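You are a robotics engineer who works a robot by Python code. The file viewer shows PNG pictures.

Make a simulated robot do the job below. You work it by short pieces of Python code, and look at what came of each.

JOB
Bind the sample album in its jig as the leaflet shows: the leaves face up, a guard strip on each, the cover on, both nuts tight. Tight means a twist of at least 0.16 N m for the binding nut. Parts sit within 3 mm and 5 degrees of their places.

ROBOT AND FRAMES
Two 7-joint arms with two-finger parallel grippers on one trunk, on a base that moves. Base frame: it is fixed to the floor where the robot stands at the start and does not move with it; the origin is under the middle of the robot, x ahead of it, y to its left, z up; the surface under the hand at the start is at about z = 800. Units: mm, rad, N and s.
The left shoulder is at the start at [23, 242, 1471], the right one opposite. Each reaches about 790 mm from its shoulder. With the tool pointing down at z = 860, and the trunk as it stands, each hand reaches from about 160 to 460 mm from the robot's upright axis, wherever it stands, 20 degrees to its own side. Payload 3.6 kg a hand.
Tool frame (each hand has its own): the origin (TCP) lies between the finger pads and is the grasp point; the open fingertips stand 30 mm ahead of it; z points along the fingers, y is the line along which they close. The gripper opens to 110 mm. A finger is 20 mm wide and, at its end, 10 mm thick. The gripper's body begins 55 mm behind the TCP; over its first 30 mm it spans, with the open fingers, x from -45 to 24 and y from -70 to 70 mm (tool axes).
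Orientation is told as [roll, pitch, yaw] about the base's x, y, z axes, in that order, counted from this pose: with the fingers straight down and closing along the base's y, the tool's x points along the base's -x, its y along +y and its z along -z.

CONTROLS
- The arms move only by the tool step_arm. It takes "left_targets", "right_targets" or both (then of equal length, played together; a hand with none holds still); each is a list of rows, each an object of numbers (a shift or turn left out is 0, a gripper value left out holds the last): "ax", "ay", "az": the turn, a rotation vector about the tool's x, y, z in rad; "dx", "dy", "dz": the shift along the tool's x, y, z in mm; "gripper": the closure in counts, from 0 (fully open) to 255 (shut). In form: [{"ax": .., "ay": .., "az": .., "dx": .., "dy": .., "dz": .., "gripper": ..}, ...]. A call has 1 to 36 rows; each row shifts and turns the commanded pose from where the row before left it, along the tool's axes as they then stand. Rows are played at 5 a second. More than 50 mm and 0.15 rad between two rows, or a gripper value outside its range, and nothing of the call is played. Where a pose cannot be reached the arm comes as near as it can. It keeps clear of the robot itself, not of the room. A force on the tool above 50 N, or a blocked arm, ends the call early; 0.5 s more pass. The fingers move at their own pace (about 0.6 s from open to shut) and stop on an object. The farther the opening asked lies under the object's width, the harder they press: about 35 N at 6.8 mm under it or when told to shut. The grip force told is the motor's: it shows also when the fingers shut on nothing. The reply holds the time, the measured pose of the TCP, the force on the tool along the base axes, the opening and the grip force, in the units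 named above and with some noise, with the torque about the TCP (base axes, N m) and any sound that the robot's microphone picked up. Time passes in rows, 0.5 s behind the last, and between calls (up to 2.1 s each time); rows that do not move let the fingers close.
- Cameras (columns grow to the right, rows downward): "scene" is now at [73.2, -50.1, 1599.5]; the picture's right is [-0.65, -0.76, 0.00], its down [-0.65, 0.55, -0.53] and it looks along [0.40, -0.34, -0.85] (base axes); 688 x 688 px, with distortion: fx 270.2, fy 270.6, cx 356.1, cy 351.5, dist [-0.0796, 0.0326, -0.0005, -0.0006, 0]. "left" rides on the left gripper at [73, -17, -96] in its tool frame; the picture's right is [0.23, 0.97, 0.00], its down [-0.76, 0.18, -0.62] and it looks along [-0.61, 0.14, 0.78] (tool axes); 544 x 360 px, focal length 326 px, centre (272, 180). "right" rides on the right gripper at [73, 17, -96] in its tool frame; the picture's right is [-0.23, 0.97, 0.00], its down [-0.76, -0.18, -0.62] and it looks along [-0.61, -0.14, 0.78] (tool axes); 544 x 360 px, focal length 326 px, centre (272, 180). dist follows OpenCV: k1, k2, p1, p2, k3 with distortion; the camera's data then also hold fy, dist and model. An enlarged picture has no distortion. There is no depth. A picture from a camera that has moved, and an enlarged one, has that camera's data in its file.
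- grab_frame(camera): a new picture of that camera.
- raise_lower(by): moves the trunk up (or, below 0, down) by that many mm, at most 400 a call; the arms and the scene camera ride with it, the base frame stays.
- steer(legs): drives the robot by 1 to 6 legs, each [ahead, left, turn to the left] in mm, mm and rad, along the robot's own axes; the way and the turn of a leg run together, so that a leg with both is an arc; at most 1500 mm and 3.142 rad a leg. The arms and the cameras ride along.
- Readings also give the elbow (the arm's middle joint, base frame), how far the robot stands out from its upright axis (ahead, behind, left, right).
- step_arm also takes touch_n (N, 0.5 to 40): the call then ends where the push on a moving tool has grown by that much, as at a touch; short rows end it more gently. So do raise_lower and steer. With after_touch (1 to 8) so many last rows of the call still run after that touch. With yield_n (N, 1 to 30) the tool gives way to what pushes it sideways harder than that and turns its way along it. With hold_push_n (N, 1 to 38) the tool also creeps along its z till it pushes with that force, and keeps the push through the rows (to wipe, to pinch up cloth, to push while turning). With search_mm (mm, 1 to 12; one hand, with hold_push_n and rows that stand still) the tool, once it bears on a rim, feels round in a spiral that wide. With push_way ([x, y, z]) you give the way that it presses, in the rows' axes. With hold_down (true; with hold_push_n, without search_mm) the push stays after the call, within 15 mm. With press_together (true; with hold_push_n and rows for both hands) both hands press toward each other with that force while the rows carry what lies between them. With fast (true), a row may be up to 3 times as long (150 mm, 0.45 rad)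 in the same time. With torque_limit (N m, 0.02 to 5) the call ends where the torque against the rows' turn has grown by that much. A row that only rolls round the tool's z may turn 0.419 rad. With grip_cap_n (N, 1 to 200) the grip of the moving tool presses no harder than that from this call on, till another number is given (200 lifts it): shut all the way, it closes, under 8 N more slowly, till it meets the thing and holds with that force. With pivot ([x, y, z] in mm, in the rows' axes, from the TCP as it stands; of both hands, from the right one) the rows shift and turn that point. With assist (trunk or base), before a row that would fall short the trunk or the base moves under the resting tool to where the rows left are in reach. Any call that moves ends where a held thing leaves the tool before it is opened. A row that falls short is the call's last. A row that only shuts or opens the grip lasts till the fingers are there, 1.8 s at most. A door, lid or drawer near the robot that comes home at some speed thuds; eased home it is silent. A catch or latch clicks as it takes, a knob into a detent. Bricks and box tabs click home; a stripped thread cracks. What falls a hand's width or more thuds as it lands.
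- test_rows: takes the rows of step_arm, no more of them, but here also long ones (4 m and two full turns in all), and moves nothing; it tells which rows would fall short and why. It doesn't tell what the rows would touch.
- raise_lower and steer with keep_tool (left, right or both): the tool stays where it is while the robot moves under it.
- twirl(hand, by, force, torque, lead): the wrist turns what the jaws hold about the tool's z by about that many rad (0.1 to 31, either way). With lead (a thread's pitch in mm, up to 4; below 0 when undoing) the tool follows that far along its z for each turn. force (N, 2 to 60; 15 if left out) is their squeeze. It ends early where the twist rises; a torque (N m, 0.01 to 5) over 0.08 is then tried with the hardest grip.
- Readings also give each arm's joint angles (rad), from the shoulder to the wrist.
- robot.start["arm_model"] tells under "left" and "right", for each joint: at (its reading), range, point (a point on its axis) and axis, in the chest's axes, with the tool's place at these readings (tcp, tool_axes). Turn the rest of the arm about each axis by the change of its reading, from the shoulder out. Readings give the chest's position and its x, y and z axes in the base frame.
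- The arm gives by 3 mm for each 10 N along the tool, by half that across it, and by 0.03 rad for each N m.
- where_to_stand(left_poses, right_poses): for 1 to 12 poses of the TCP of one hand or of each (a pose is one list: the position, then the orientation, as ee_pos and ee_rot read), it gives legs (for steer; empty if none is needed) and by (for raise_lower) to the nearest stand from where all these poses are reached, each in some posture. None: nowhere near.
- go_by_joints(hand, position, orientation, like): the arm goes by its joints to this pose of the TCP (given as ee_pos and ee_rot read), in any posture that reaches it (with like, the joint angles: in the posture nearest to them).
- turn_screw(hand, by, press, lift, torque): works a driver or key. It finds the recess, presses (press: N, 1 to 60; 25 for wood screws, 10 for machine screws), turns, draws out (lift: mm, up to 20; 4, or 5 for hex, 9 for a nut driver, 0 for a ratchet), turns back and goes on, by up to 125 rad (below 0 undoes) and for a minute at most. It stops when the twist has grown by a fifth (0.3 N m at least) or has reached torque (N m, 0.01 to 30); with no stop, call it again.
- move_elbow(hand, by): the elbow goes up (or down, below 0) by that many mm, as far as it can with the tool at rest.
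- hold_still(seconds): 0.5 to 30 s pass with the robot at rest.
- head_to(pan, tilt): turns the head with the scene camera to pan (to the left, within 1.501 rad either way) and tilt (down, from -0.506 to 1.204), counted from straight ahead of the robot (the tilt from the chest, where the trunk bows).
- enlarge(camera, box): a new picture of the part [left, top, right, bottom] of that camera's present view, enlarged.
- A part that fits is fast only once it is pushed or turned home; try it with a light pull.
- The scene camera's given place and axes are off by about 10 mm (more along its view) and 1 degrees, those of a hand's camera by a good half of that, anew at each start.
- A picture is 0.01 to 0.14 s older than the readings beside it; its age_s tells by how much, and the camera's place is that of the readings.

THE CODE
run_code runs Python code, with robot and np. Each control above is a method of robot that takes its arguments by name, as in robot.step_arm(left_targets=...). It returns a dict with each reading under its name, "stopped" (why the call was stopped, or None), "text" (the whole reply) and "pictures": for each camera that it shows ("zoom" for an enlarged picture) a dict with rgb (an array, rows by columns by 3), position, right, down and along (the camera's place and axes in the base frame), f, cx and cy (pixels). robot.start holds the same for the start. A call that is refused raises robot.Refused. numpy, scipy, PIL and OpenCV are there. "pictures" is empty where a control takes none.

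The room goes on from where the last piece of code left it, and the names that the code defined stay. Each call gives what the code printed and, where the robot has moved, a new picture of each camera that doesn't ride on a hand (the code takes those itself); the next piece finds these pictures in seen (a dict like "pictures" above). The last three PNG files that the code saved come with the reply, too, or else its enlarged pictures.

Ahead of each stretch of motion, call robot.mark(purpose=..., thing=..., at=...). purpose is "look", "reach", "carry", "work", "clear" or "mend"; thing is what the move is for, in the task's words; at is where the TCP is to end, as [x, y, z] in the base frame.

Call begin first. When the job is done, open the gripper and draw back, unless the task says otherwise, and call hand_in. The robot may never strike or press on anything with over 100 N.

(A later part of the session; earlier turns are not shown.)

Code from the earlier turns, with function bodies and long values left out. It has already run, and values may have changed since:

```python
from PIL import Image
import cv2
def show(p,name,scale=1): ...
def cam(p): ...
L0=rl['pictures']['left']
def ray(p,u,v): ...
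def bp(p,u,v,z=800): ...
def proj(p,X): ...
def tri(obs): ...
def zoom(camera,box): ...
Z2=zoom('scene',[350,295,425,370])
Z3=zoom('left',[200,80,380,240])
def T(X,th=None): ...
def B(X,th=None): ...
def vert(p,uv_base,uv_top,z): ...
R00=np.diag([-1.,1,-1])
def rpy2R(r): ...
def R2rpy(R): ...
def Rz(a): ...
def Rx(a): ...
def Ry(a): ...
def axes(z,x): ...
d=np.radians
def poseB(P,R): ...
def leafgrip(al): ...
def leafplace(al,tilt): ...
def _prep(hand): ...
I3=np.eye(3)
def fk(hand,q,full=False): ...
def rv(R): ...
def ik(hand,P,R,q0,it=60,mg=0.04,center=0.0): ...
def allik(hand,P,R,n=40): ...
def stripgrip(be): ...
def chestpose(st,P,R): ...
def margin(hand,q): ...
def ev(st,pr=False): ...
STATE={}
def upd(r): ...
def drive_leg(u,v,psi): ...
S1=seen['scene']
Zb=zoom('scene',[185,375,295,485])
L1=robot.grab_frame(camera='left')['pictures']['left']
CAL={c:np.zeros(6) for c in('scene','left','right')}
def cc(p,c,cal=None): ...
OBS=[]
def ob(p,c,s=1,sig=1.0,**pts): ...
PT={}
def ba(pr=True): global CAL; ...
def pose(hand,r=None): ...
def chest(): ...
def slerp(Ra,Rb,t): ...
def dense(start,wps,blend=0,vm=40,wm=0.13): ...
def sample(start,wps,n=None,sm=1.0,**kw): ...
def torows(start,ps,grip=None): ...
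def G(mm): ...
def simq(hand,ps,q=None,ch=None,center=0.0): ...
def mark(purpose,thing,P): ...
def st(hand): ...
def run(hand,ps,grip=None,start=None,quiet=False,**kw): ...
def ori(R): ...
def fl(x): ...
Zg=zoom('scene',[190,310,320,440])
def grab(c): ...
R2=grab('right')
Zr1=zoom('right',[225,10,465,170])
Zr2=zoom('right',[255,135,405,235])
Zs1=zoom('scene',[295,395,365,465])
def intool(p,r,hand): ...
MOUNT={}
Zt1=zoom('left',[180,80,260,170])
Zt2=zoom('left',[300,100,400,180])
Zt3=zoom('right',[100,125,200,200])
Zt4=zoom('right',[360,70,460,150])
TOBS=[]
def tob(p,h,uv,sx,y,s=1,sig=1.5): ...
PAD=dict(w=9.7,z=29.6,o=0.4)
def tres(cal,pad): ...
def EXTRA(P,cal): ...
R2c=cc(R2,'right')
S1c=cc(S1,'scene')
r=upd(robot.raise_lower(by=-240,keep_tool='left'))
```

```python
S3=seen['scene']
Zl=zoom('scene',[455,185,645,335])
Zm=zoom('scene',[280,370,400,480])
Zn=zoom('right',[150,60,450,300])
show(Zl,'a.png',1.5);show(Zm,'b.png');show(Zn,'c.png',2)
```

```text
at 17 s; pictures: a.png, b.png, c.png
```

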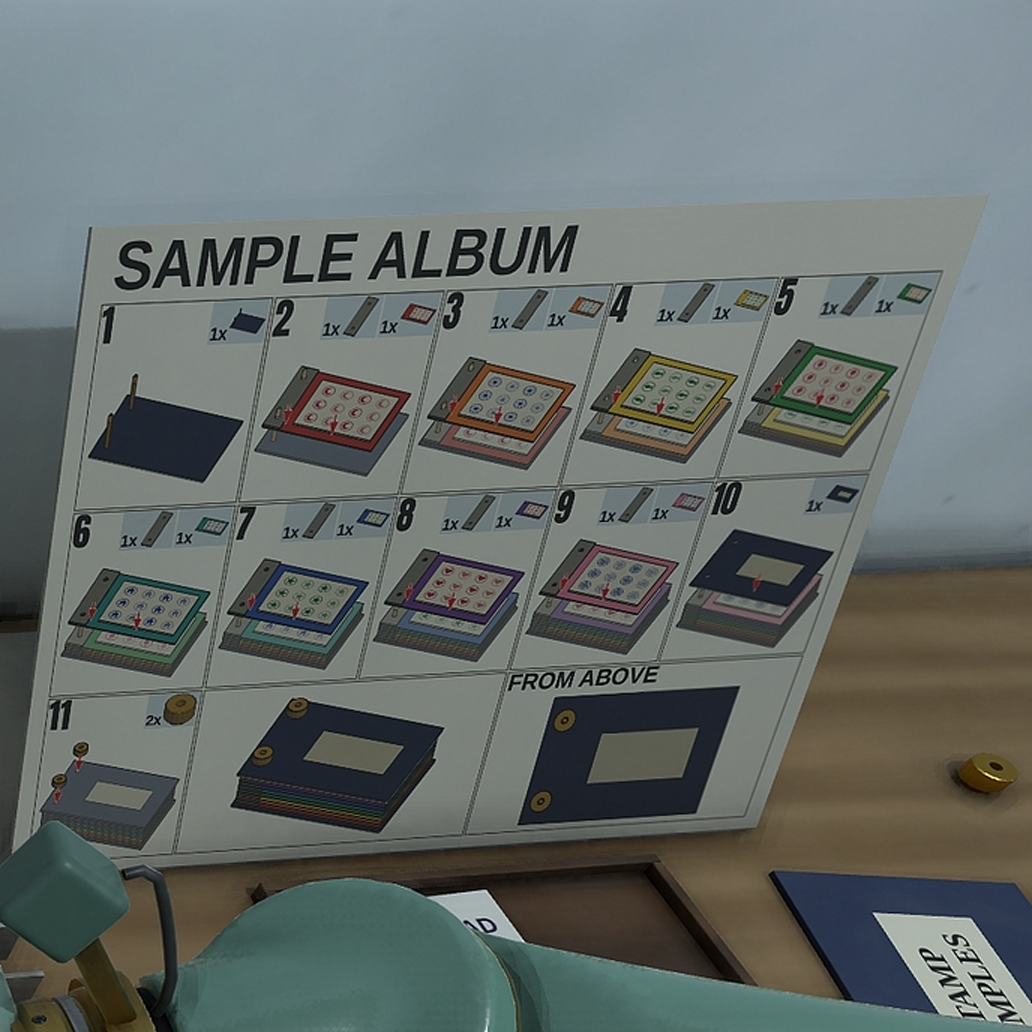

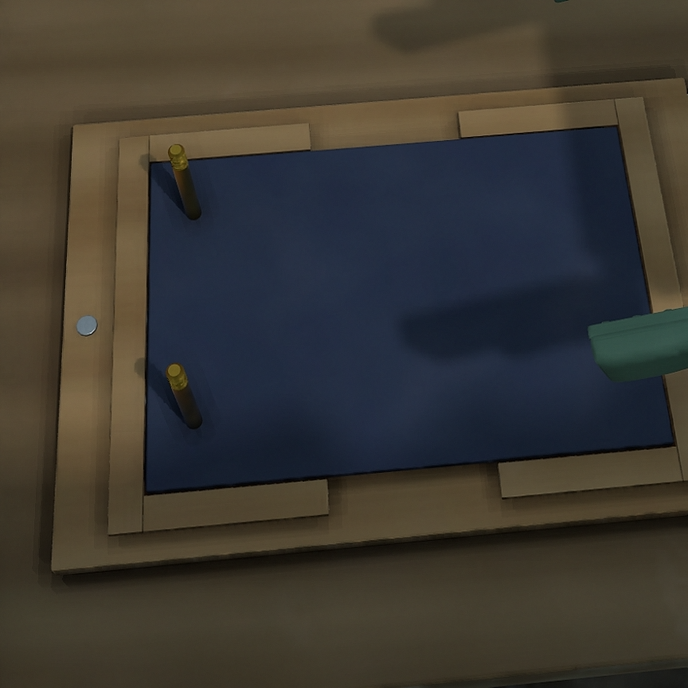

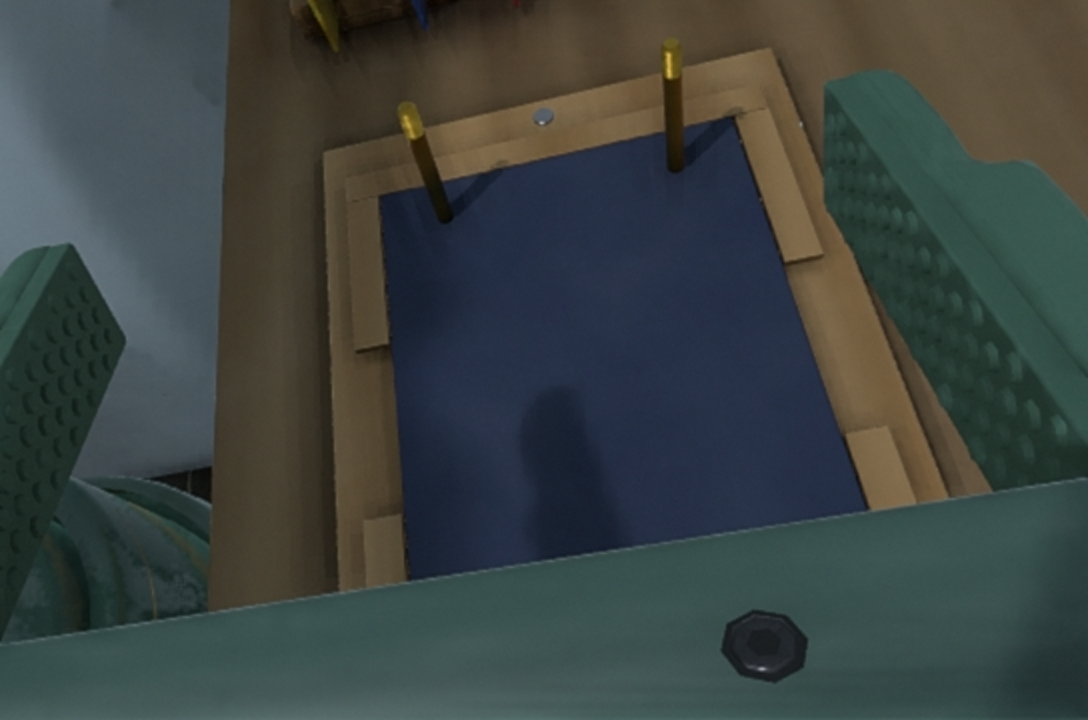

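```python
ob(Zm,'scene',sL=(86,326),pN=(175,370),pF=(176,150),cBL=(73,126),cFL=(52,570),bN=(194,424),bF=(193,215))
ob(Zn,'right',s=2,sL=(543,117),pN=(406,107),pF=(672,45),cFL=(323,153),cBL=(770,47),bN=(446,217),bF=(676,167))
TH=-0.439;QT=Rz(TH)
ba()
Zo=zoom('scene',[120,380,220,480]);Zp=zoom('scene',[200,380,300,480]);Zq=zoom('right',[200,0,420,100])
show(Zo,'a.png');show(Zp,'b.png');show(Zq,'c.png',2)
```

```text
scene [ -2.12  -5.99  13.93  -8.63  -1.75 -19.09] [1.2  1.21 1.02 1.38 1.32 1.34]
left [-7.37  4.66 -5.12 -5.34 12.77 12.27] [0.34 0.31 0.47 1.35 1.73 1.72]
right [ 1.46  0.7  -0.92 -4.83  6.89  5.15] [0.29 0.3  0.41 1.08 0.98 1.23]
bF [587.39  36.7  809.56] [1.04 0.89 1.8 ]
bN [506.88  36.41 809.95] [0.85 0.96 1.81]
cBL [631.06  84.6  806.2 ] [0.76 0.6  1.05]
cBR [ 631.74 -164.68  806.21] [0.75 0.7  1.08]
cFL [461.75  84.6  806.17] [0.58 0.69 1.04]
cFR [ 461.8  -164.75  806.1 ] [1.65 2.21 6.99]
l0 [459.58 140.14 924.78] [0.85 0.86 1.57]
l1 [497.08 139.64 923.  ] [0.95 0.87 1.63]
l2 [537.38 142.15 920.45] [1.48 0.95 2.76]
l3 [574.18 139.41 923.37] [1.55 0.77 2.46]
l4 [612.13 139.95 924.73] [2.91 1.12 4.76]
l5 [648.46 139.71 926.1 ] [1.36 0.82 1.96]
l6 [689.95 141.01 920.65] [3.33 0.81 4.44]
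l7 [725.64 140.05 925.8 ] [4.15 0.89 4.88]
m0 [459.8  320.7  923.04] [1.24 1.34 1.82]
m1 [497.81 320.64 922.23] [1.32 1.25 1.74]
m2 [535.84 320.49 922.45] [1.2  1.34 1.77]
m3 [573.41 317.84 924.19] [1.49 1.54 1.98]
m4 [612.31 320.42 922.1 ] [1.81 1.67 2.37]
m7 [723.93 314.67 925.27] [4.92 4.06 4.84]
pF [586.71  35.62 864.65] [0.49 0.56 0.81]
pN [506.81  35.64 864.67] [0.45 0.55 0.81]
s4L [ 632.11 -210.07  832.1 ] [0.9  0.52 1.69]
s4R [ 631.24 -330.04  833.44] [1.12 1.1  2.6 ]
s5L [ 662.72 -210.26  831.55] [1.05 0.54 1.79]
s5R [ 661.35 -329.97  833.36] [1.17 1.04 2.42]
s6L [ 692.63 -210.34  831.62] [1.24 0.58 1.92]
s6R [ 690.66 -329.77  834.03] [1.37 1.15 2.53]
s7L [ 721.12 -210.02  832.8 ] [3.19 1.51 4.51]
s7R [ 721.55 -329.64  832.7 ] [1.49 1.18 2.52]
sL [546.65  76.04 807.07] [0.56 0.58 1.02]
sR [ 547.09 -156.52  807.07] [0.7  0.69 1.04]
  res left l2 [1.25 2.08] 3.2
  res right s4R [1.31 1.76] 2.6
  res right s5R [0.85 1.17] 1.7
  res right s6R [0.76 1.13] 1.7
  res scene l1 [1.94 3.26] 1.8
  res scene l3 [ 3.26 -0.32] 1.6
  res scene m3 [-3.28  0.52] 1.7
  res scene m3 [3.47 0.9 ] 2.2
  res scene l2 [ 5.01 -1.18] 2.8
  res left m7 [0.36 1.07] 1.9
  res right cBL [-1.56  1.34] 1.6
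at 17 s; pictures: a.png, b.png, c.png
```

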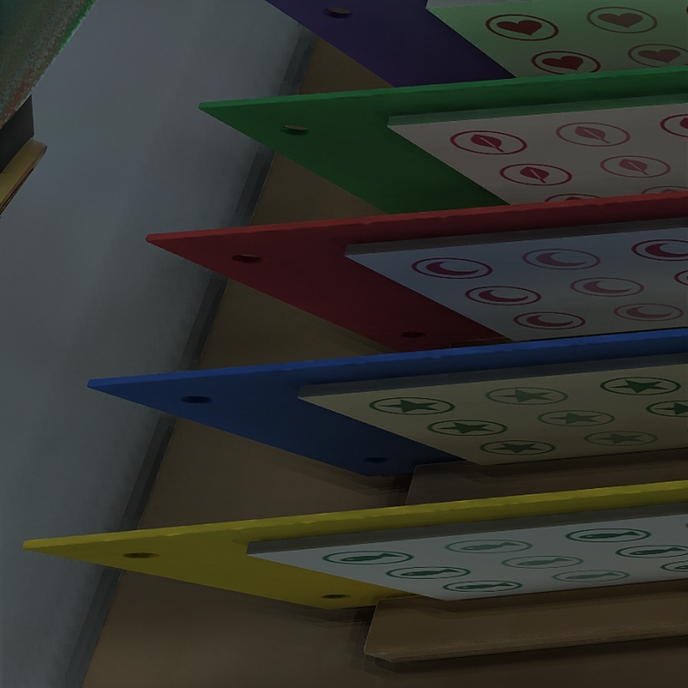

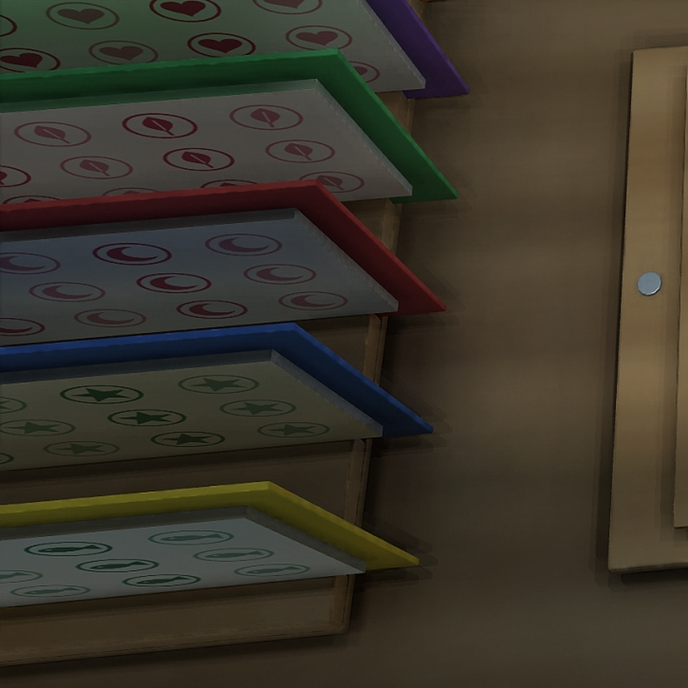

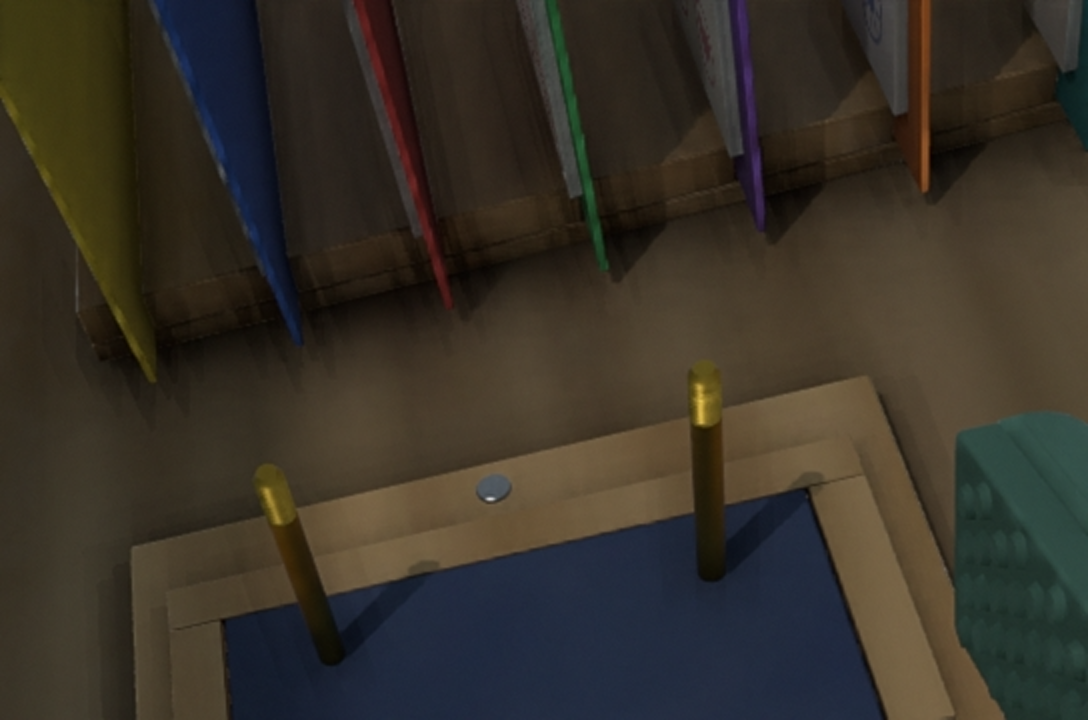

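```python
def tp(p,c):
    q=cc(p,c);q['position']=T(q['position'])
    for k in('right','down','along'): q[k]=T(q[k])
    return q
def onp(p,uv,ax,val):
    o,dd=ray(p,*uv);return o+dd*(val-o[ax])/dd[ax]
def s2(uv,s=2): return ((uv[0]+.5)/s-.5,(uv[1]+.5)/s-.5)
o_,p_,q_=tp(Zo,'scene'),tp(Zp,'scene'),tp(Zq,'right')
for n,a,b in [('yel',(419,563),(153,380)),('blue',(433,430),(299,344)),('red',(445,308),(450,307)),('green',(457,196),(605,269)),('purple',(469,93),(763,230))]:
    print(n,'bottom right',tri([(p_,*a),(q_,*s2(b))]))
for n,a in [('yel',(270,483)),('blue',(296,324)),('red',(320,181)),('green',(339,49))]: print(n,'top right back',onp(p_,a,2,923.5),onp(p_,a,1,140))
for n,u,a,h1,h2 in [('yel',458.7,(23,546),(140,555),(335,596)),('blue',496.5,(88,386),(196,399),(375,460)),('red',534.3,(145,240),(246,258),(411,334))]:
    c=onp(o_,a,2,923.5);print(n,c,onp(o_,h1,0,c[0]),onp(o_,h2,0,c[0]))
print('hole dia',np.linalg.norm(onp(o_,(231,258),0,534.3)-onp(o_,(261,258),0,534.3)))
print('card',onp(p_,(297,218),0,531.3),onp(p_,(397,311),0,531.3),onp(o_,(345,256),0,531.3))
print('post dia',np.linalg.norm(onp(q_,s2((691,450)),1,36)-onp(q_,s2((722,450)),1,36)),onp(q_,s2((706,422)),1,36),onp(q_,s2((704,370)),1,36),onp(q_,s2((711,574)),1,36))
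z2=tp(Z2,'scene')
for uv in [(281,554),(256,485),(233,418),(211,354),(188,293),(167,233),(146,174),(126,118),(595,487),(409,65)]: print(onp(z2,uv,2,832.5))
u_=onp(z2,(281,556),2,832.5)[0]-1
print([onp(z2,uv,0,u_) for uv in [(332,566),(538,521),(275,596),(527,523),(549,519)]])
```

```text
yel bottom right (array([469.43, 140.26, 805.52]), [1.2198150440017121, 1.2198150440016562])
blue bottom right (array([507.5 , 140.17, 805.72]), [0.9255723297157682, 0.9255723297157489])
red bottom right (array([545.74, 140.63, 805.29]), [0.7886161421163689, 0.7886161421163106])
green bottom right (array([583.92, 140.87, 804.88]), [0.8883449940138554, 0.8883449940136073])
purple bottom right (array([621.76, 140.72, 804.79]), [1.1222720613787132, 1.122272061378712])
yel top right back [460.92 139.99 923.5 ] [460.93 140.   923.49]
blue top right back [499.06 139.82 923.5 ] [499.23 140.   923.05]
red top right back [536.93 139.49 923.5 ] [537.53 140.   922.2 ]
green top right back [575.45 140.01 923.5 ] [575.44 140.   923.52]
yel [459.76 320.42 923.5 ] [459.76 304.4  907.27] [459.76 289.74 851.19]
blue [497.48 320.26 923.5 ] [497.48 304.15 907.89] [497.48 293.26 845.94]
red [535.64 320.7  923.5 ] [535.64 305.12 907.08] [535.64 296.01 842.39]
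hole dia 6.9837330655814895
card [531.3  147.63 914.13] [531.3  142.89 841.97] [531.3  274.72 913.02]
post dia 6.016942196668017 [587.83  36.   852.04] [587.84  36.   864.38] [587.59  36.   810.27]
[ 512.77 -210.8   832.5 ]
[ 542.95 -210.52  832.5 ]
[ 573.15 -210.7   832.5 ]
[ 602.97 -210.86  832.5 ]
[ 632.51 -210.26  832.5 ]
[ 662.35 -210.27  832.5 ]
[ 692.67 -210.15  832.5 ]
[ 722.35 -210.    832.5 ]
[ 512.19 -330.43  832.5 ]
[ 721.81 -329.43  832.5 ]
[array([ 510.97, -230.93,  818.61]), array([ 510.97, -310.53,  818.48]), array([ 510.97, -210.42,  805.25]), array([ 510.97, -306.17,  818.79]), array([ 510.97, -314.89,  818.16])]
at 17 s; pictures: none, as the robot has not moved
```

```python
def mul(A,Bb): return (A[0]+A[1]@Bb[0],A[1]@Bb[1])
def inv(A): return (-A[1].T@A[0],A[1].T)
def sh(A,v): return (A[0]+np.array(v,float),A[1])
def fw(A,s): return (A[0]+s*A[1][:,2],A[1])
LEAN=0.079
def leafrack(k): return (np.array([465.0+38.1*k,305.,863.7]),Ry(-np.pi/2-LEAN))
al=d(20)
Rg_=axes([-np.sin(al),np.cos(al),0],[1,0,0])
GL=(np.array([30,-137,1.5])-30*Rg_[:,2],Rg_)       # tool in the leaf's frame
POST=(T(PT['pN'])+T(PT['pF']))/2;print(POST)
TILT=d(15)
def leafat(z,tilt=None,du=0,dv=0): return (np.array([POST[0]+du,POST[1]+dv,z]),Rx(-(TILT if tilt is None else tilt)))
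be=d(30)
# strip frame: x along it, z normal; in the rack x=+v, y=-z(down), z=-u
Rsr=np.stack([[0,1,0],[0,0,-1],[-1,0,0]],1).astype(float)
def striprack(k): return (np.array([512.3+30*k,-270.5,818.]),Rsr)
Rs_=axes([np.sin(be),np.cos(be),0],[1,0,0])
GS=(np.array([-40,-3.5,0])-30*Rs_[:,2],Rs_)
print(mul(striprack(0),GS))
HZ=935
HAND=(np.array([POST[0],POST[1],HZ]),I3)
GLs=(np.array([0,0,24.5]),R00)
def leafpath(k):
    Lr=leafrack(k);up=Lr[1][:,0]
    g=mul(Lr,GL)
    a=sh(g,up*30)
    b=(a[0]+[0,-195,45],a[1])
    c=mul(leafat(895),GL)
    return g,[a,b,c]
def show_sim(o,step=3):
    for x in o[::step]+[o[-1]]: print('   ',x[0],round(x[1],1),x[3].round(0))
q=None;cur=pose('right')
for k,ks in((2,3),(7,7),(0,0)):
    g,wp=leafpath(k);pl=mul(leafat(845),GL);sg=mul(striprack(ks),GS);hr=mul(HAND,GS)
    segs={'reach':[fw(g,-45),g],'carry':wp+[pl],'tostrip':[fw(pl,-40),sh(fw(sg,-50),[0,0,30]),sg],'hand':[sh(sg,[0,0,60]),hr],'back':[fw(hr,-60)]}
    for n,w in segs.items():
        ps=sample(cur,w);o=simq('right',ps,q,center=0.002);q=o[-1][0];cur=ps[-1]
        Q=np.array([x[0] for x in o])
        print(k,n,len(ps),'err',round(max(x[1] for x in o),1),'maxdq',np.abs(np.diff(Q,axis=0)).max().round(2),'min|q6|',np.abs(Q[:,5]).min().round(2),q,o[-1][3].round(0))
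```

```text
[546.76  35.63 864.66]
(array([ 512.3 , -325.5 ,  847.48]), array([[ 0.  ,  1.  ,  0.  ],
       [ 0.87,  0.  ,  0.5 ],
       [ 0.5 ,  0.  , -0.87]]))
2 reach 8 err 0.0 maxdq 0.23 min|q6| 0.46 [ 0.62  0.38 -1.18  1.79 -2.27  0.53 -0.63] [ 456. -318.  972.]
2 carry 21 err 0.0 maxdq 0.25 min|q6| 0.45 [ 0.68  0.92 -1.11  1.54 -1.01  1.28 -0.57] [ 451. -464. 1058.]
2 tostrip 17 err 0.0 maxdq 0.09 min|q6| 0.92 [ 0.67  1.4  -1.17  1.81 -1.54  0.92 -1.53] [ 393. -547. 1167.]
2 hand 19 err 0.0 maxdq 0.14 min|q6| 0.0 [-0.18  0.53 -0.74  2.18 -0.36 -0.04 -1.02] [ 253. -409.  954.]
2 back 3 err 0.0 maxdq 0.12 min|q6| 0.01 [-0.41  0.62 -0.58  2.26 -0.41  0.11 -1.07] [ 209. -447.  988.]
7 reach 17 err 0.0 maxdq 0.13 min|q6| 0.11 [ 1.04  0.22 -1.29  1.   -1.05  0.67 -1.71] [ 542. -251. 1050.]
7 carry 21 err 0.0 maxdq 0.14 min|q6| 0.61 [ 0.95  0.96 -1.51  1.54 -0.72  1.17 -0.71] [ 479. -466. 1094.]
7 tostrip 17 err 0.0 maxdq 0.09 min|q6| 1.14 [ 1.14  1.11 -1.5   1.3  -1.42  1.14 -1.79] [ 475. -494. 1144.]
7 hand 19 err 0.0 maxdq 0.15 min|q6| 0.01 [-0.19  0.52 -0.73  2.18 -0.17 -0.04 -1.22] [ 251. -408.  954.]
7 back 3 err 0.0 maxdq 0.11 min|q6| 0.01 [-0.4   0.64 -0.6   2.26 -0.21  0.11 -1.26] [ 213. -450.  989.]
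0 reach 17 err 0.0 maxdq 0.13 min|q6| 0.02 [ 1.08  0.38 -1.89  1.97 -0.26 -0.48 -1.77] [ 540. -303. 1051.]
0 carry 21 err 0.0 maxdq 0.17 min|q6| 0.03 [ 1.4   0.88 -2.19  1.54 -0.2   1.12 -1.06] [ 528. -443. 1152.]
0 tostrip 17 err 0.0 maxdq 0.19 min|q6| 0.65 [ 1.51  1.6  -2.23  2.09 -1.57  0.65 -1.39] [ 355. -564. 1208.]
0 hand 19 err 0.0 maxdq 0.29 min|q6| 0.0 [-0.22  0.49 -0.69  2.18  0.84 -0.06 -2.24] [ 241. -401.  952.]
0 back 3 err 0.0 maxdq 0.12 min|q6| 0.01 [-0.32  0.72 -0.71  2.26  0.79  0.15 -2.25] [ 240. -464.  994.]
at 17 s; pictures: none, as the robot has not moved
```

```python
for bed,yw,HP in((5,0,[0,0,0]),(15,10,[20,-20,0]),(10,0,[30,-30,0])):
  be=d(bed);Rs_=axes([np.sin(be),np.cos(be),0],[1,0,0]);GS=(np.array([-40,-2.5,0])-30*Rs_[:,2],Rs_)
  HAND=(np.array([POST[0],POST[1],HZ])+HP,Rz(d(yw)))
  q=None;cur=pose('right');print(bed,yw)
  for k,ks in((2,3),(7,7),(0,0)):
    g,wp=leafpath(k);pl=mul(leafat(845),GL);sg=mul(striprack(ks),GS);hr=mul(HAND,GS)
    segs={'reach':[fw(g,-45),g],'carry':wp+[pl],'tostrip':[fw(pl,-40),sh(fw(sg,-50),[0,0,30]),sg],'hand':[sh(sg,[0,0,60]),hr],'back':[fw(hr,-60)]}
    for n,w in segs.items():
        ps=sample(cur,w);o=simq('right',ps,q,center=0.002);q=o[-1][0];cur=ps[-1]
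        Q=np.array([x[0] for x in o])
        if n in('reach','tostrip','hand'): print(k,n,len(ps),'err',round(max(x[1] for x in o),1),'maxdq',np.abs(np.diff(Q,axis=0)).max().round(2),'min|q6|',np.abs(Q[:,5]).min().round(2),q,o[-1][3].round(0))
```

```text
5 0
2 reach 8 err 0.0 maxdq 0.23 min|q6| 0.46 [ 0.62  0.38 -1.18  1.79 -2.27  0.53 -0.63] [ 456. -318.  972.]
2 tostrip 18 err 0.0 maxdq 0.1 min|q6| 1.31 [ 0.98  1.29 -1.41  1.99 -2.28  1.31 -1.  ] [ 429. -529. 1158.]
2 hand 19 err 0.0 maxdq 0.1 min|q6| 0.36 [ 0.23  0.76 -0.94  2.04 -0.82  0.36 -0.42] [ 368. -444.  989.]
7 reach 16 err 0.0 maxdq 0.13 min|q6| 0.53 [ 0.94  0.18 -1.05  1.   -1.38  0.79 -1.64] [ 526. -243. 1028.]
7 tostrip 18 err 0.0 maxdq 0.1 min|q6| 1.32 [ 1.2   1.03 -1.49  1.49 -2.11  1.38 -1.31] [ 496. -476. 1145.]
7 hand 19 err 0.0 maxdq 0.12 min|q6| 0.36 [ 0.23  0.76 -0.94  2.04 -0.82  0.36 -0.42] [ 368. -444.  989.]
0 reach 16 err 0.0 maxdq 0.41 min|q6| 0.15 [ 0.47  0.37 -1.22  1.97 -2.69  0.59 -0.38] [ 414. -325.  950.]
0 tostrip 18 err 0.0 maxdq 0.11 min|q6| 1.22 [ 0.8   1.45 -1.42  2.28 -2.46  1.22 -0.77] [ 389. -551. 1179.]
0 hand 19 err 0.0 maxdq 0.12 min|q6| 0.35 [ 0.24  0.76 -0.95  2.04 -0.79  0.35 -0.44] [ 370. -445.  990.]
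15 10
2 reach 8 err 0.0 maxdq 0.23 min|q6| 0.46 [ 0.62  0.38 -1.18  1.79 -2.27  0.53 -0.63] [ 456. -318.  972.]
2 tostrip 17 err 0.0 maxdq 0.09 min|q6| 1.11 [ 0.85  1.36 -1.3   1.94 -2.03  1.11 -1.15] [ 410. -540. 1164.]
2 hand 18 err 0.0 maxdq 0.09 min|q6| 0.43 [ 0.27  0.83 -0.93  2.01 -0.63  0.43 -0.58] [ 378. -461. 1007.]
7 reach 16 err 0.0 maxdq 0.13 min|q6| 0.6 [ 0.96  0.19 -1.1   1.   -1.31  0.76 -1.65] [ 529. -245. 1033.]
7 tostrip 17 err 0.0 maxdq 0.1 min|q6| 1.26 [ 1.14  1.08 -1.43  1.43 -1.88  1.26 -1.46] [ 482. -487. 1142.]
7 hand 18 err 0.0 maxdq 0.1 min|q6| 0.43 [ 0.29  0.84 -0.96  2.01 -0.58  0.43 -0.62] [ 382. -462. 1009.]
0 reach 16 err 0.0 maxdq 0.34 min|q6| 0.04 [ 1.33  0.27 -2.17  1.97 -0.51 -0.66 -1.2 ] [ 574. -263. 1107.]
0 tostrip 17 err 0.0 maxdq 0.14 min|q6| 0.9 [ 1.34  1.53 -2.    2.22 -2.17  0.9  -0.86] [ 377. -558. 1203.]
0 hand 18 err 0.0 maxdq 0.15 min|q6| 0.39 [ 0.51  0.92 -1.24  2.01 -0.02  0.39 -1.1 ] [ 418. -469. 1036.]
10 0
2 reach 8 err 0.0 maxdq 0.23 min|q6| 0.46 [ 0.62  0.38 -1.18  1.79 -2.27  0.53 -0.63] [ 456. -318.  972.]
2 tostrip 18 err 0.0 maxdq 0.09 min|q6| 1.21 [ 0.92  1.33 -1.35  1.97 -2.17  1.21 -1.07] [ 419. -535. 1161.]
2 hand 19 err 0.0 maxdq 0.1 min|q6| 0.35 [ 0.2   0.82 -0.88  2.03 -0.6   0.35 -0.6 ] [ 364. -461. 1001.]
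7 reach 16 err 0.0 maxdq 0.13 min|q6| 0.52 [ 0.96  0.19 -1.1   1.   -1.31  0.76 -1.65] [ 529. -245. 1033.]
7 tostrip 18 err 0.0 maxdq 0.09 min|q6| 1.29 [ 1.19  1.06 -1.49  1.46 -1.99  1.3  -1.37] [ 490. -482. 1146.]
7 hand 19 err 0.0 maxdq 0.11 min|q6| 0.34 [ 0.21  0.83 -0.9   2.03 -0.56  0.34 -0.63] [ 367. -462. 1003.]
0 reach 16 err 0.0 maxdq 0.3 min|q6| 0.01 [ 1.31  0.28 -2.14  1.97 -0.5  -0.64 -1.25] [ 572. -267. 1102.]
0 tostrip 18 err 0.0 maxdq 0.14 min|q6| 1.01 [ 1.41  1.49 -2.06  2.26 -2.31  1.01 -0.76] [ 390. -554. 1201.]
0 hand 19 err 0.0 maxdq 0.16 min|q6| 0.31 [ 0.39  0.9  -1.13  2.03  0.03  0.31 -1.14] [ 399. -470. 1025.]
at 17 s; pictures: none, as the robot has not moved
```

```python
be=d(8);Rs_=axes([np.sin(be),np.cos(be),0],[1,0,0]);GS=(np.array([-38,-2.5,0])-30*Rs_[:,2],Rs_)
HAND=(np.array([POST[0],POST[1],HZ]),I3)
def run(hand,ps,grip=None,start=None,quiet=False,test=True,**kw):
    rows=torows(start or pose(hand),ps,grip)
    if test:
        t=robot.test_rows(**{hand+'_targets':rows})['text']
        if 'every row is in reach' not in t: raise RuntimeError(t)
    r=upd(robot.step_arm(**{hand+'_targets':rows},**kw));rep(r)
    if not quiet: st(hand)
    return r
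def rep(r):
    extra=[l for l in r['text'].split('\n') if not any(l.startswith(k) for k in('t:','left_','right_','trunk travel','robot x','stands out','chest ','head pan','left joints allow','right joints allow'))]
    if r['stopped'] or extra: print('STOP:',r['stopped'],extra)
def campose(hand,p=None):
    p=p or grab(hand);m=MOUNT[hand]
    A=np.stack([p['right'],p['down'],p['along']],1);M=np.stack([m['right'],m['down'],m['along']],1)
    U,_,Vt=np.linalg.svd(A@M.T);R=U@Vt
    return T(p['position']-R@m['position']),QT.T@R
def overlay(p,c,pts,name,scale=2,lines=(),gamma=.75):
    q=tp(p,c);im=cv2.resize((255*(p['rgb']/255.)**gamma).astype(np.uint8),None,fx=scale,fy=scale,interpolation=cv2.INTER_CUBIC)
    for X in pts:
        u,v=(proj(q,X)[0]+.5)*scale-.5
        if abs(u)<5e3 and abs(v)<5e3: cv2.circle(im,(int(round(u*16)),int(round(v*16))),24,(255,0,255),-1,cv2.LINE_AA,4)
    for L in lines:
        uv=(proj(q,L)+.5)*scale-.5;cv2.polylines(im,[np.round(uv*16).astype(np.int32)],False,(0,255,255),1,cv2.LINE_AA,4)
    if name: Image.fromarray(im).save(name)
    return im
def at(A,pts): return np.atleast_2d(np.array(pts,float))@A[1].T+A[0]
LEAFC=[[60,15.5,0],[60,-164.5,0],[-60,-164.5,0],[-60,15.5,0],[60,15.5,0]]
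g,wp=leafpath(2)
mark('reach','red leaf',g[0])
r=run('right',sample(pose('right'),[fw(g,-50)]),grip={0:G(19)})
p=grab('right');print(campose('right',p)[0],fw(g,-50)[0])
pz=zoom('right',[180,0,420,200])
overlay(p,'right',[],'a.png',lines=[at(leafrack(k),LEAFC) for k in(1,2,3)])
overlay(pz,'right',at(g,[[10,0,30],[-10,0,30]]),'b.png',lines=[at(leafrack(k),LEAFC) for k in(2,)])
```

```text
right P [537.92  93.83 920.8 ] z [ 0.03  0.94 -0.34] x [-0.07  0.34  0.94] gap 18.9 gf 0.1 F [-0.28 -0.35 -0.5 ] q [ 0.57  0.52 -1.11  1.94 -2.24  0.57 -0.67] elbow [ 446.02 -364.04  982.4 ]
[536.28  94.44 920.06] [535.18  92.82 920.76]
at 19 s; pictures: scene, a.png, b.png
```

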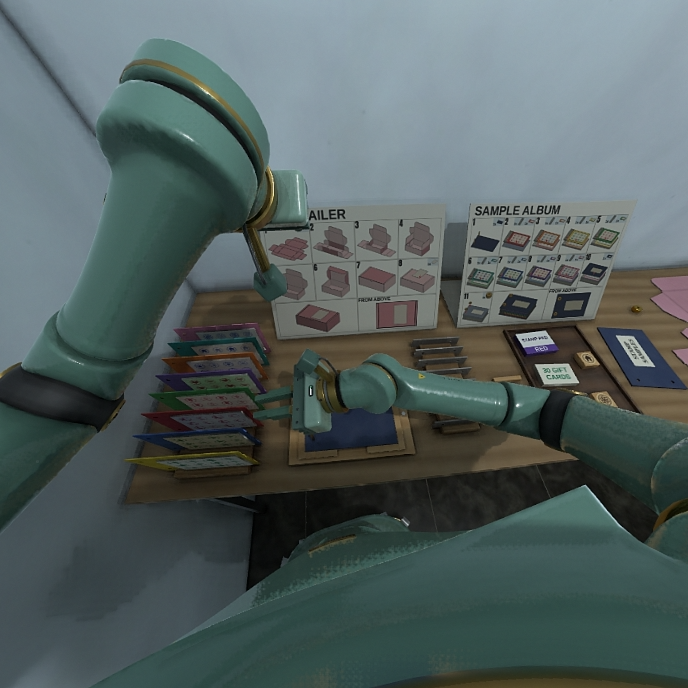

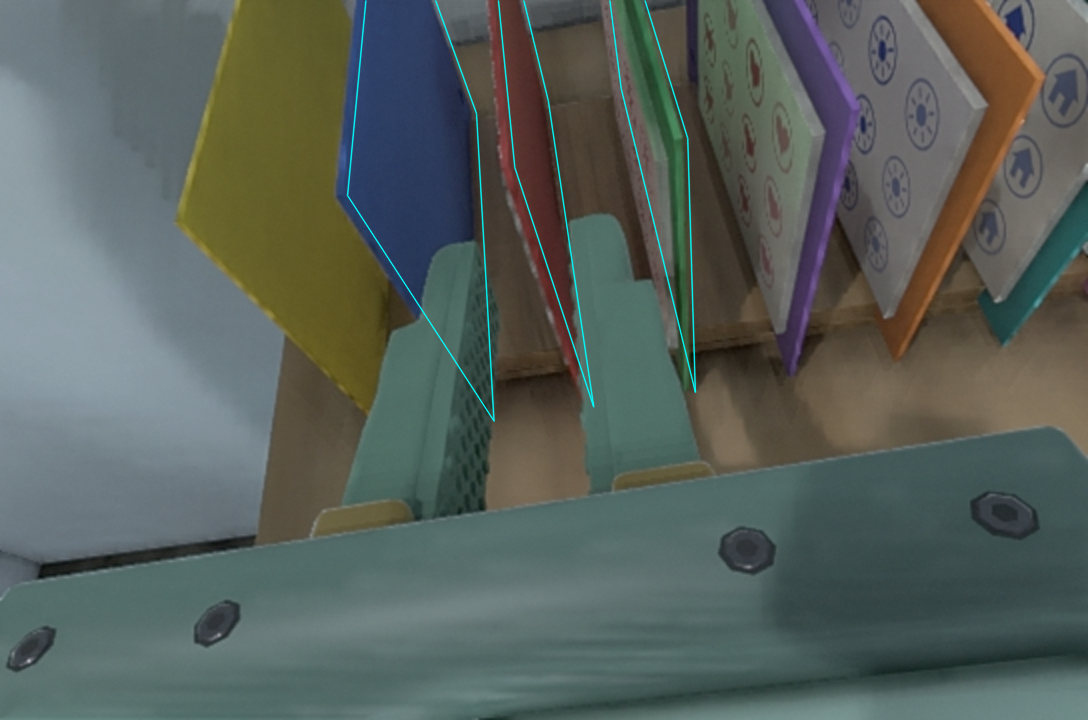

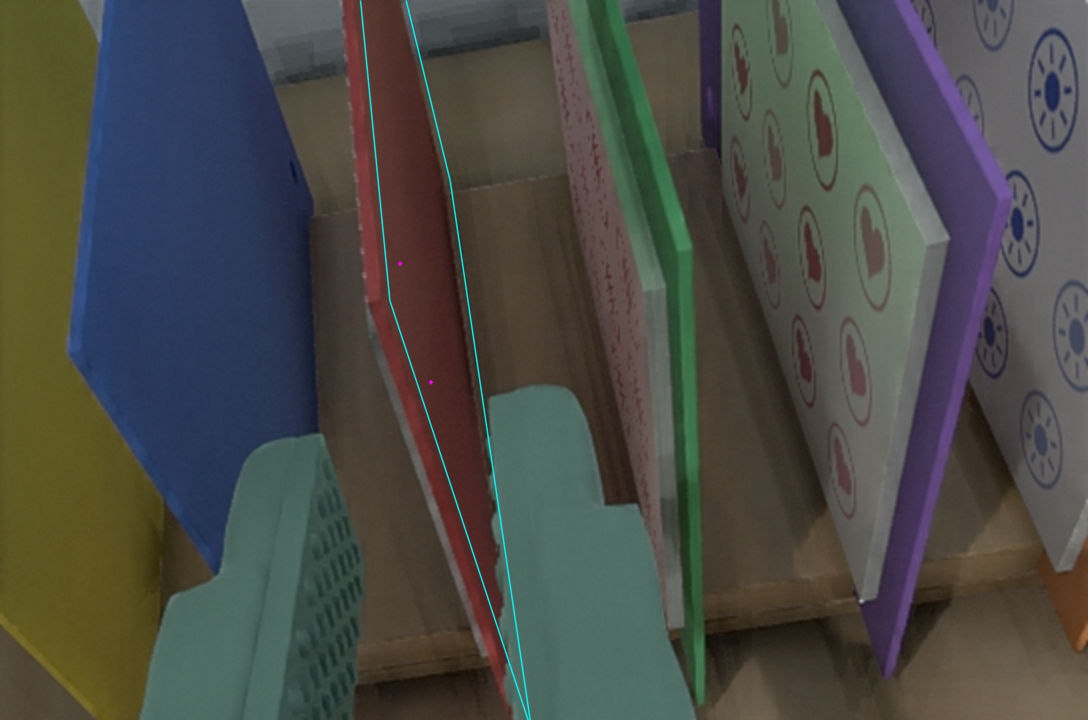

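```python
r=upd(robot.hold_still(seconds=0.5));st('right');p=grab('right');cp=campose('right',p);print(cp[0],rv(cp[1]@pose('right')[1].T)*1000, rv(pose('right')[1]@g[1].T)*1000)
C,Rc=chest();f_=fk('right',np.array(STATE['right_joint angles']));print('fk',Rc@f_[0]+C)
cp=campose('left');print('left',pose('left')[0],cp[0],rv(cp[1]@pose('left')[1].T)*1000);f_=fk('left',np.array(STATE['left_joint angles']));print('fk',Rc@f_[0]+C)
pz=zoom('right',[180,0,420,200])
overlay(pz,'right',at(g,[[10,0,30],[-10,0,30]]),'b.png',lines=[at(leafrack(k),LEAFC) for k in(1,2,3,4)]);
```

```text
right P [537.83  93.57 920.6 ] z [ 0.03  0.94 -0.34] x [-0.07  0.34  0.94] gap 18.9 gf 0.0 F [ 0.   0.  -0.8] q [ 0.57  0.52 -1.1   1.95 -2.24  0.57 -0.67] elbow [ 446.65 -362.31  978.6 ]
[536.22  94.26 919.93] [ 0.74 -0.96 -1.42] [ 0.01 -1.27 -6.04]
fk [535.53  93.38 920.19]
left [ 682.47   48.58 1168.9 ] [ 681.46   48.69 1169.76] [ 1.6  -0.14 -1.81]
fk [ 681.28   47.77 1169.44]
at 19 s; pictures: scene, b.png
```

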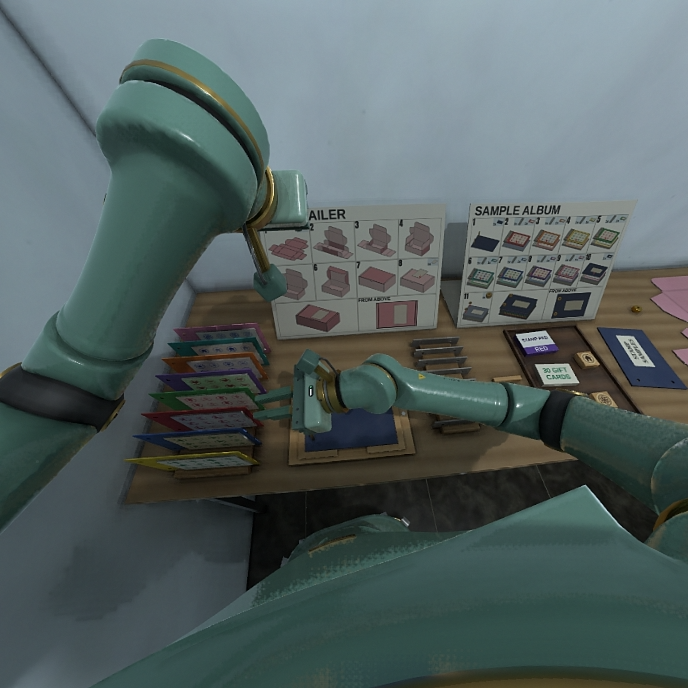

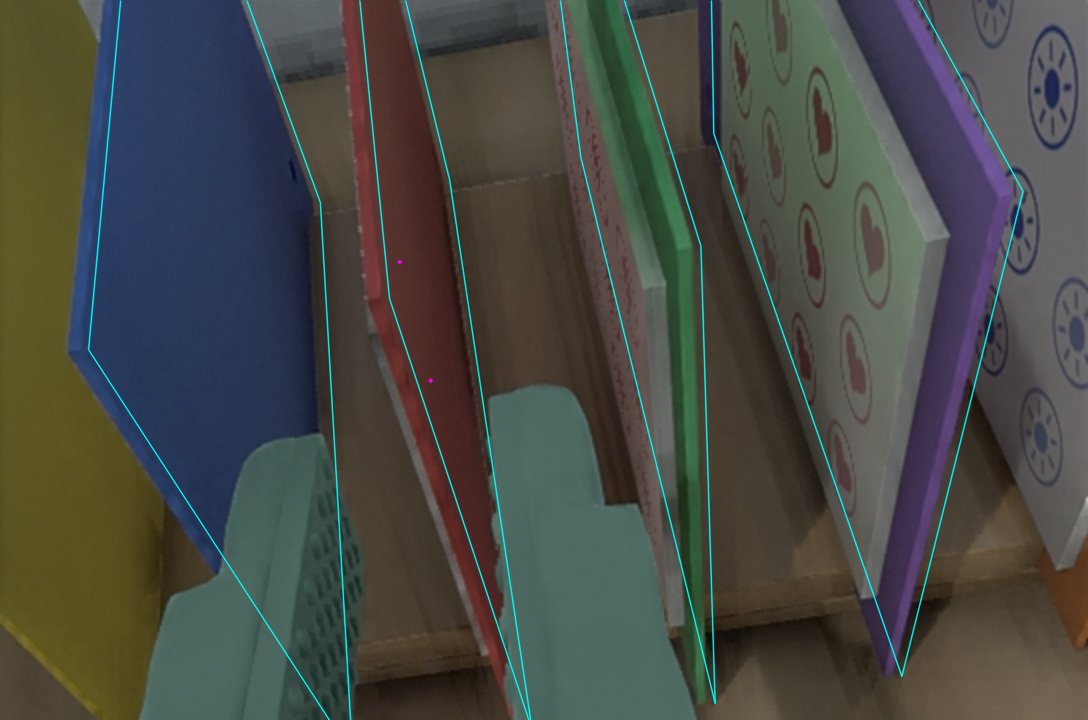

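```python
def fixcam(p,hand,pos=None,rot=None):
    P=np.array(STATE[hand+'_ee_pos'] if pos is None else pos,float);R=rpy2R(STATE[hand+'_ee_rot'] if rot is None else rot);m=MOUNT[hand]
    p['position']=P+R@m['position']
    for k in('right','down','along'): p[k]=R@m[k]
    return p
def zoom(camera,box):
    p=robot.enlarge(camera=camera,box=[int(round(b)) for b in box])['pictures']['zoom']
    return p if camera=='scene' else fixcam(p,camera)
def grab(c):
    p=robot.grab_frame(camera=c)['pictures'][c]
    return p if c=='scene' else fixcam(p,c)
def chi():
    e=[np.linalg.norm(proj(cc(o[0],o[1]),PT[o[2]])[0]-[o[3],o[4]])/o[0]['f']*np.linalg.norm(PT[o[2]]-o[0]['position']) for o in OBS if o[2] in PT and o[2][0] in 'pcb' or o[2] in('sL','sR')]
    return np.sqrt(np.mean(np.square(e)))
print('before',chi())
RD={'left':[([346.8,-43.0,1149.8],[0,.002,0]),([473.7,-232.5,1150.6],[0,0,-.244])],
    'right':[([368.2,-429.0,1107.1],[0,0,.001]),([401.8,-612.9,1107.0],[-.001,0,-.245]),([427.7,-332.9,1209.0],[-.011,1.223,-2.033]),([427.1,-332.4,969.5],[-.009,1.223,-2.031])]}
done=set()
for o in OBS:
    if o[1]!='scene' and id(o[0]) not in done:
        done.add(id(o[0]));old=o[0]['position'].copy()
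        pos,rot=min(RD[o[1]],key=lambda x:np.linalg.norm(np.array(x[0])+rpy2R(x[1])@MOUNT[o[1]]['position']-old));fixcam(o[0],o[1],pos,rot);print(o[1],o[0]['position']-old)
pz=zoom('right',[180,0,420,200])
ob(pz,'right',s=2,sig=1.5,l1=(76,354),l2=(374,302),l3=(683,249),l4=(1003,196))
ba();print('after',chi())
overlay(pz,'right',[],'b.png',lines=[at(leafrack(k),LEAFC) for k in(1,2,3,4)]);
```

```text
before 0.798777341314452
right [ 0.28 -1.27  0.4 ]
right [ 0.28 -1.27  0.4 ]
right [ 0.28 -1.27  0.4 ]
left [ 2.49 -1.2  -1.15]
left [-1.03 -0.56  0.6 ]
right [-0.86 -1.31  0.58]
right [ 0.82 -0.74  1.22]
right [ 0.82 -0.74  1.22]
left [-1.03 -0.56  0.6 ]
left [ 2.49 -1.2  -1.15]
right [-0.74  0.29  0.53]
scene [ -1.72  -5.02  14.31  -7.24  -2.   -18.68] [1.17 1.19 0.99 1.36 1.31 1.28]
left [-7.53  4.62 -5.01 -5.49 13.89 12.19] [0.33 0.3  0.46 1.24 1.64 1.7 ]
right [ 1.05  0.63 -1.34 -4.83 10.    6.15] [0.26 0.27 0.39 0.96 0.88 1.22]
bF [586.38  36.08 810.36] [0.99 0.85 1.71]
bN [506.06  35.69 810.96] [0.76 0.88 1.6 ]
cBL [630.7   84.22 807.08] [0.69 0.57 0.96]
cBR [ 631.72 -164.68  807.06] [0.74 0.67 0.99]
cFL [461.66  84.06 807.08] [0.53 0.65 0.95]
cFR [ 462.23 -164.91  805.75] [1.65 2.19 6.98]
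l0 [459.78 139.1  926.99] [0.83 0.82 1.54]
l1 [498.09 139.51 924.03] [0.43 0.82 0.85]
l2 [536.21 140.68 923.48] [0.56 0.84 1.  ]
l3 [573.8  138.65 925.28] [0.77 0.75 1.04]
l4 [612.55 140.28 923.76] [1.32 0.87 1.4 ]
l5 [648.54 139.54 926.9 ] [1.34 0.8  1.91]
l6 [688.53 140.09 923.3 ] [3.25 0.78 4.31]
l7 [723.93 139.13 928.58] [4.11 0.87 4.85]
m0 [459.99 318.55 925.12] [1.21 1.25 1.73]
m1 [497.88 318.69 924.06] [1.29 1.22 1.74]
m2 [535.35 319.01 924.88] [1.2  1.31 1.79]
m3 [572.95 316.71 926.32] [1.55 1.53 2.05]
m4 [612.33 319.47 923.76] [1.78 1.64 2.34]
m7 [725.75 318.28 923.64] [4.93 4.07 4.84]
pF [586.43  35.33 865.27] [0.45 0.53 0.77]
pN [506.59  35.34 865.31] [0.42 0.52 0.76]
s4L [ 632.73 -210.44  831.84] [0.9  0.51 1.7 ]
s4R [ 632.19 -330.75  832.49] [1.27 1.24 2.86]
s5L [ 663.49 -210.6   831.16] [1.06 0.54 1.79]
s5R [ 662.41 -330.7   832.32] [1.28 1.15 2.62]
s6L [ 693.56 -210.65  831.13] [1.25 0.58 1.94]
s6R [ 691.96 -330.52  832.81] [1.48 1.25 2.71]
s7L [ 721.54 -210.3   833.1 ] [3.14 1.48 4.43]
s7R [ 723.06 -330.4   831.35] [1.57 1.25 2.63]
sL [546.43  75.62 808.13] [0.53 0.55 0.98]
sR [ 547.06 -156.68  808.12] [0.69 0.69 1.  ]
  res scene cBR [-1.98 -0.6 ] 1.6
  res left l1 [0.65 1.73] 2.3
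  res left l2 [1.26 2.12] 3.2
  res left l2 [-0.28 -1.31] 1.5
  res right s4R [1.53 2.28] 3.2
  res right s5R [1.06 1.55] 2.3
  res right s6R [0.95 1.47] 2.1
  res scene l3 [ 3.18 -0.76] 1.6
  res scene l7 [-0.72 -2.08] 1.7
  res scene m3 [-4.1   0.22] 2.1
  res scene m3 [2.76 0.65] 1.7
  res scene l2 [ 5.68 -0.67] 3.1
  res left m3 [-0.69  0.8 ] 1.6
  res left m7 [0.35 0.98] 1.8
after 0.591886530809235
at 19 s; pictures: b.png
```

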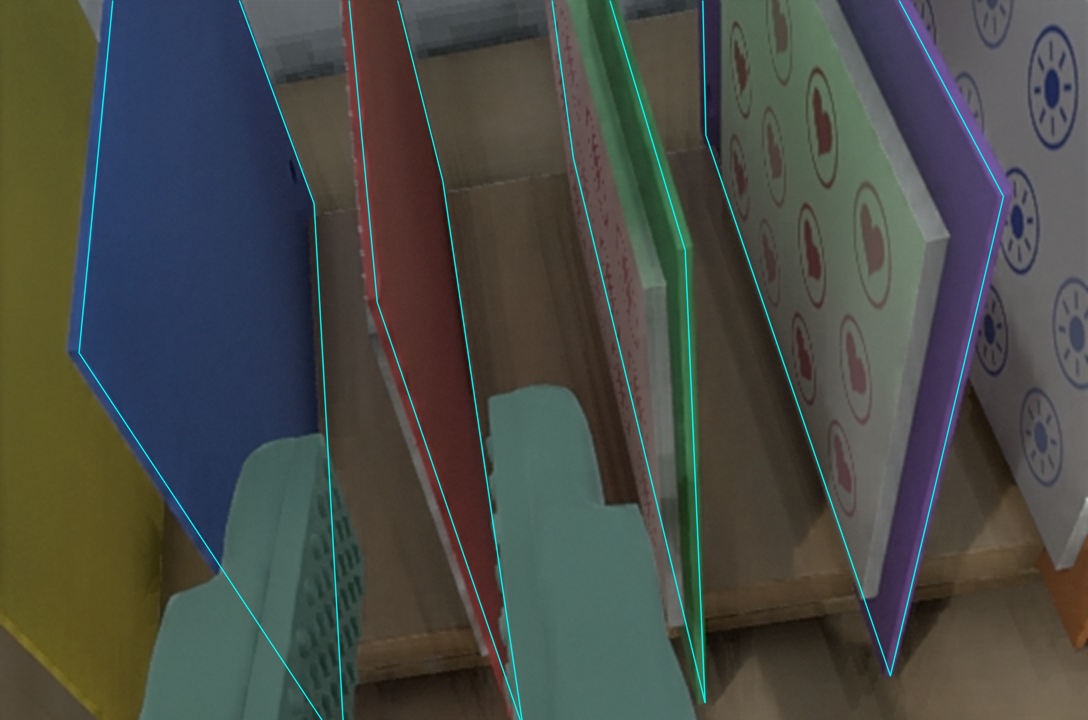

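```python
POST=(T(PT['pN'])+T(PT['pF']))/2
def leafrack(k): return (np.array([464.8+38.05*k,304.5,864.2]),Ry(-np.pi/2-LEAN))
g,wp=leafpath(2)
mark('reach','red leaf',g[0])
r=run('right',sample(pose('right'),[(g[0],g[1],.5)]))
print(g[0])
Hpre=pose('right')
def grip(hand,mm,**kw):
    r=upd(robot.step_arm(**{hand+'_targets':[dict(gripper=G(mm))]},**kw));rep(r);st(hand);return r
r=grip('right',0)
pz=zoom('right',[180,0,420,200])
overlay(pz,'right',[],'b.png',lines=[at(leafrack(k),LEAFC) for k in(2,)]);
```

```text
right P [535.97 139.87 904.8 ] z [ 0.03  0.94 -0.34] x [-0.08  0.34  0.94] gap 18.9 gf 0.1 F [ 0.48 -0.33  0.  ] q [ 0.58  0.37 -1.14  1.8  -2.27  0.56 -0.68] elbow [ 448.87 -315.76  967.7 ]
[536.23 139.31 904.22]
right P [534.68 138.16 904.  ] z [ 0.02  0.94 -0.34] x [-0.08  0.34  0.94] gap 3.9 gf 35.1 F [-0.44  0.23  0.3 ] q [ 0.59  0.37 -1.14  1.8  -2.27  0.56 -0.68] elbow [ 448.71 -318.48  966.8 ]
at 21 s; pictures: scene, b.png
```

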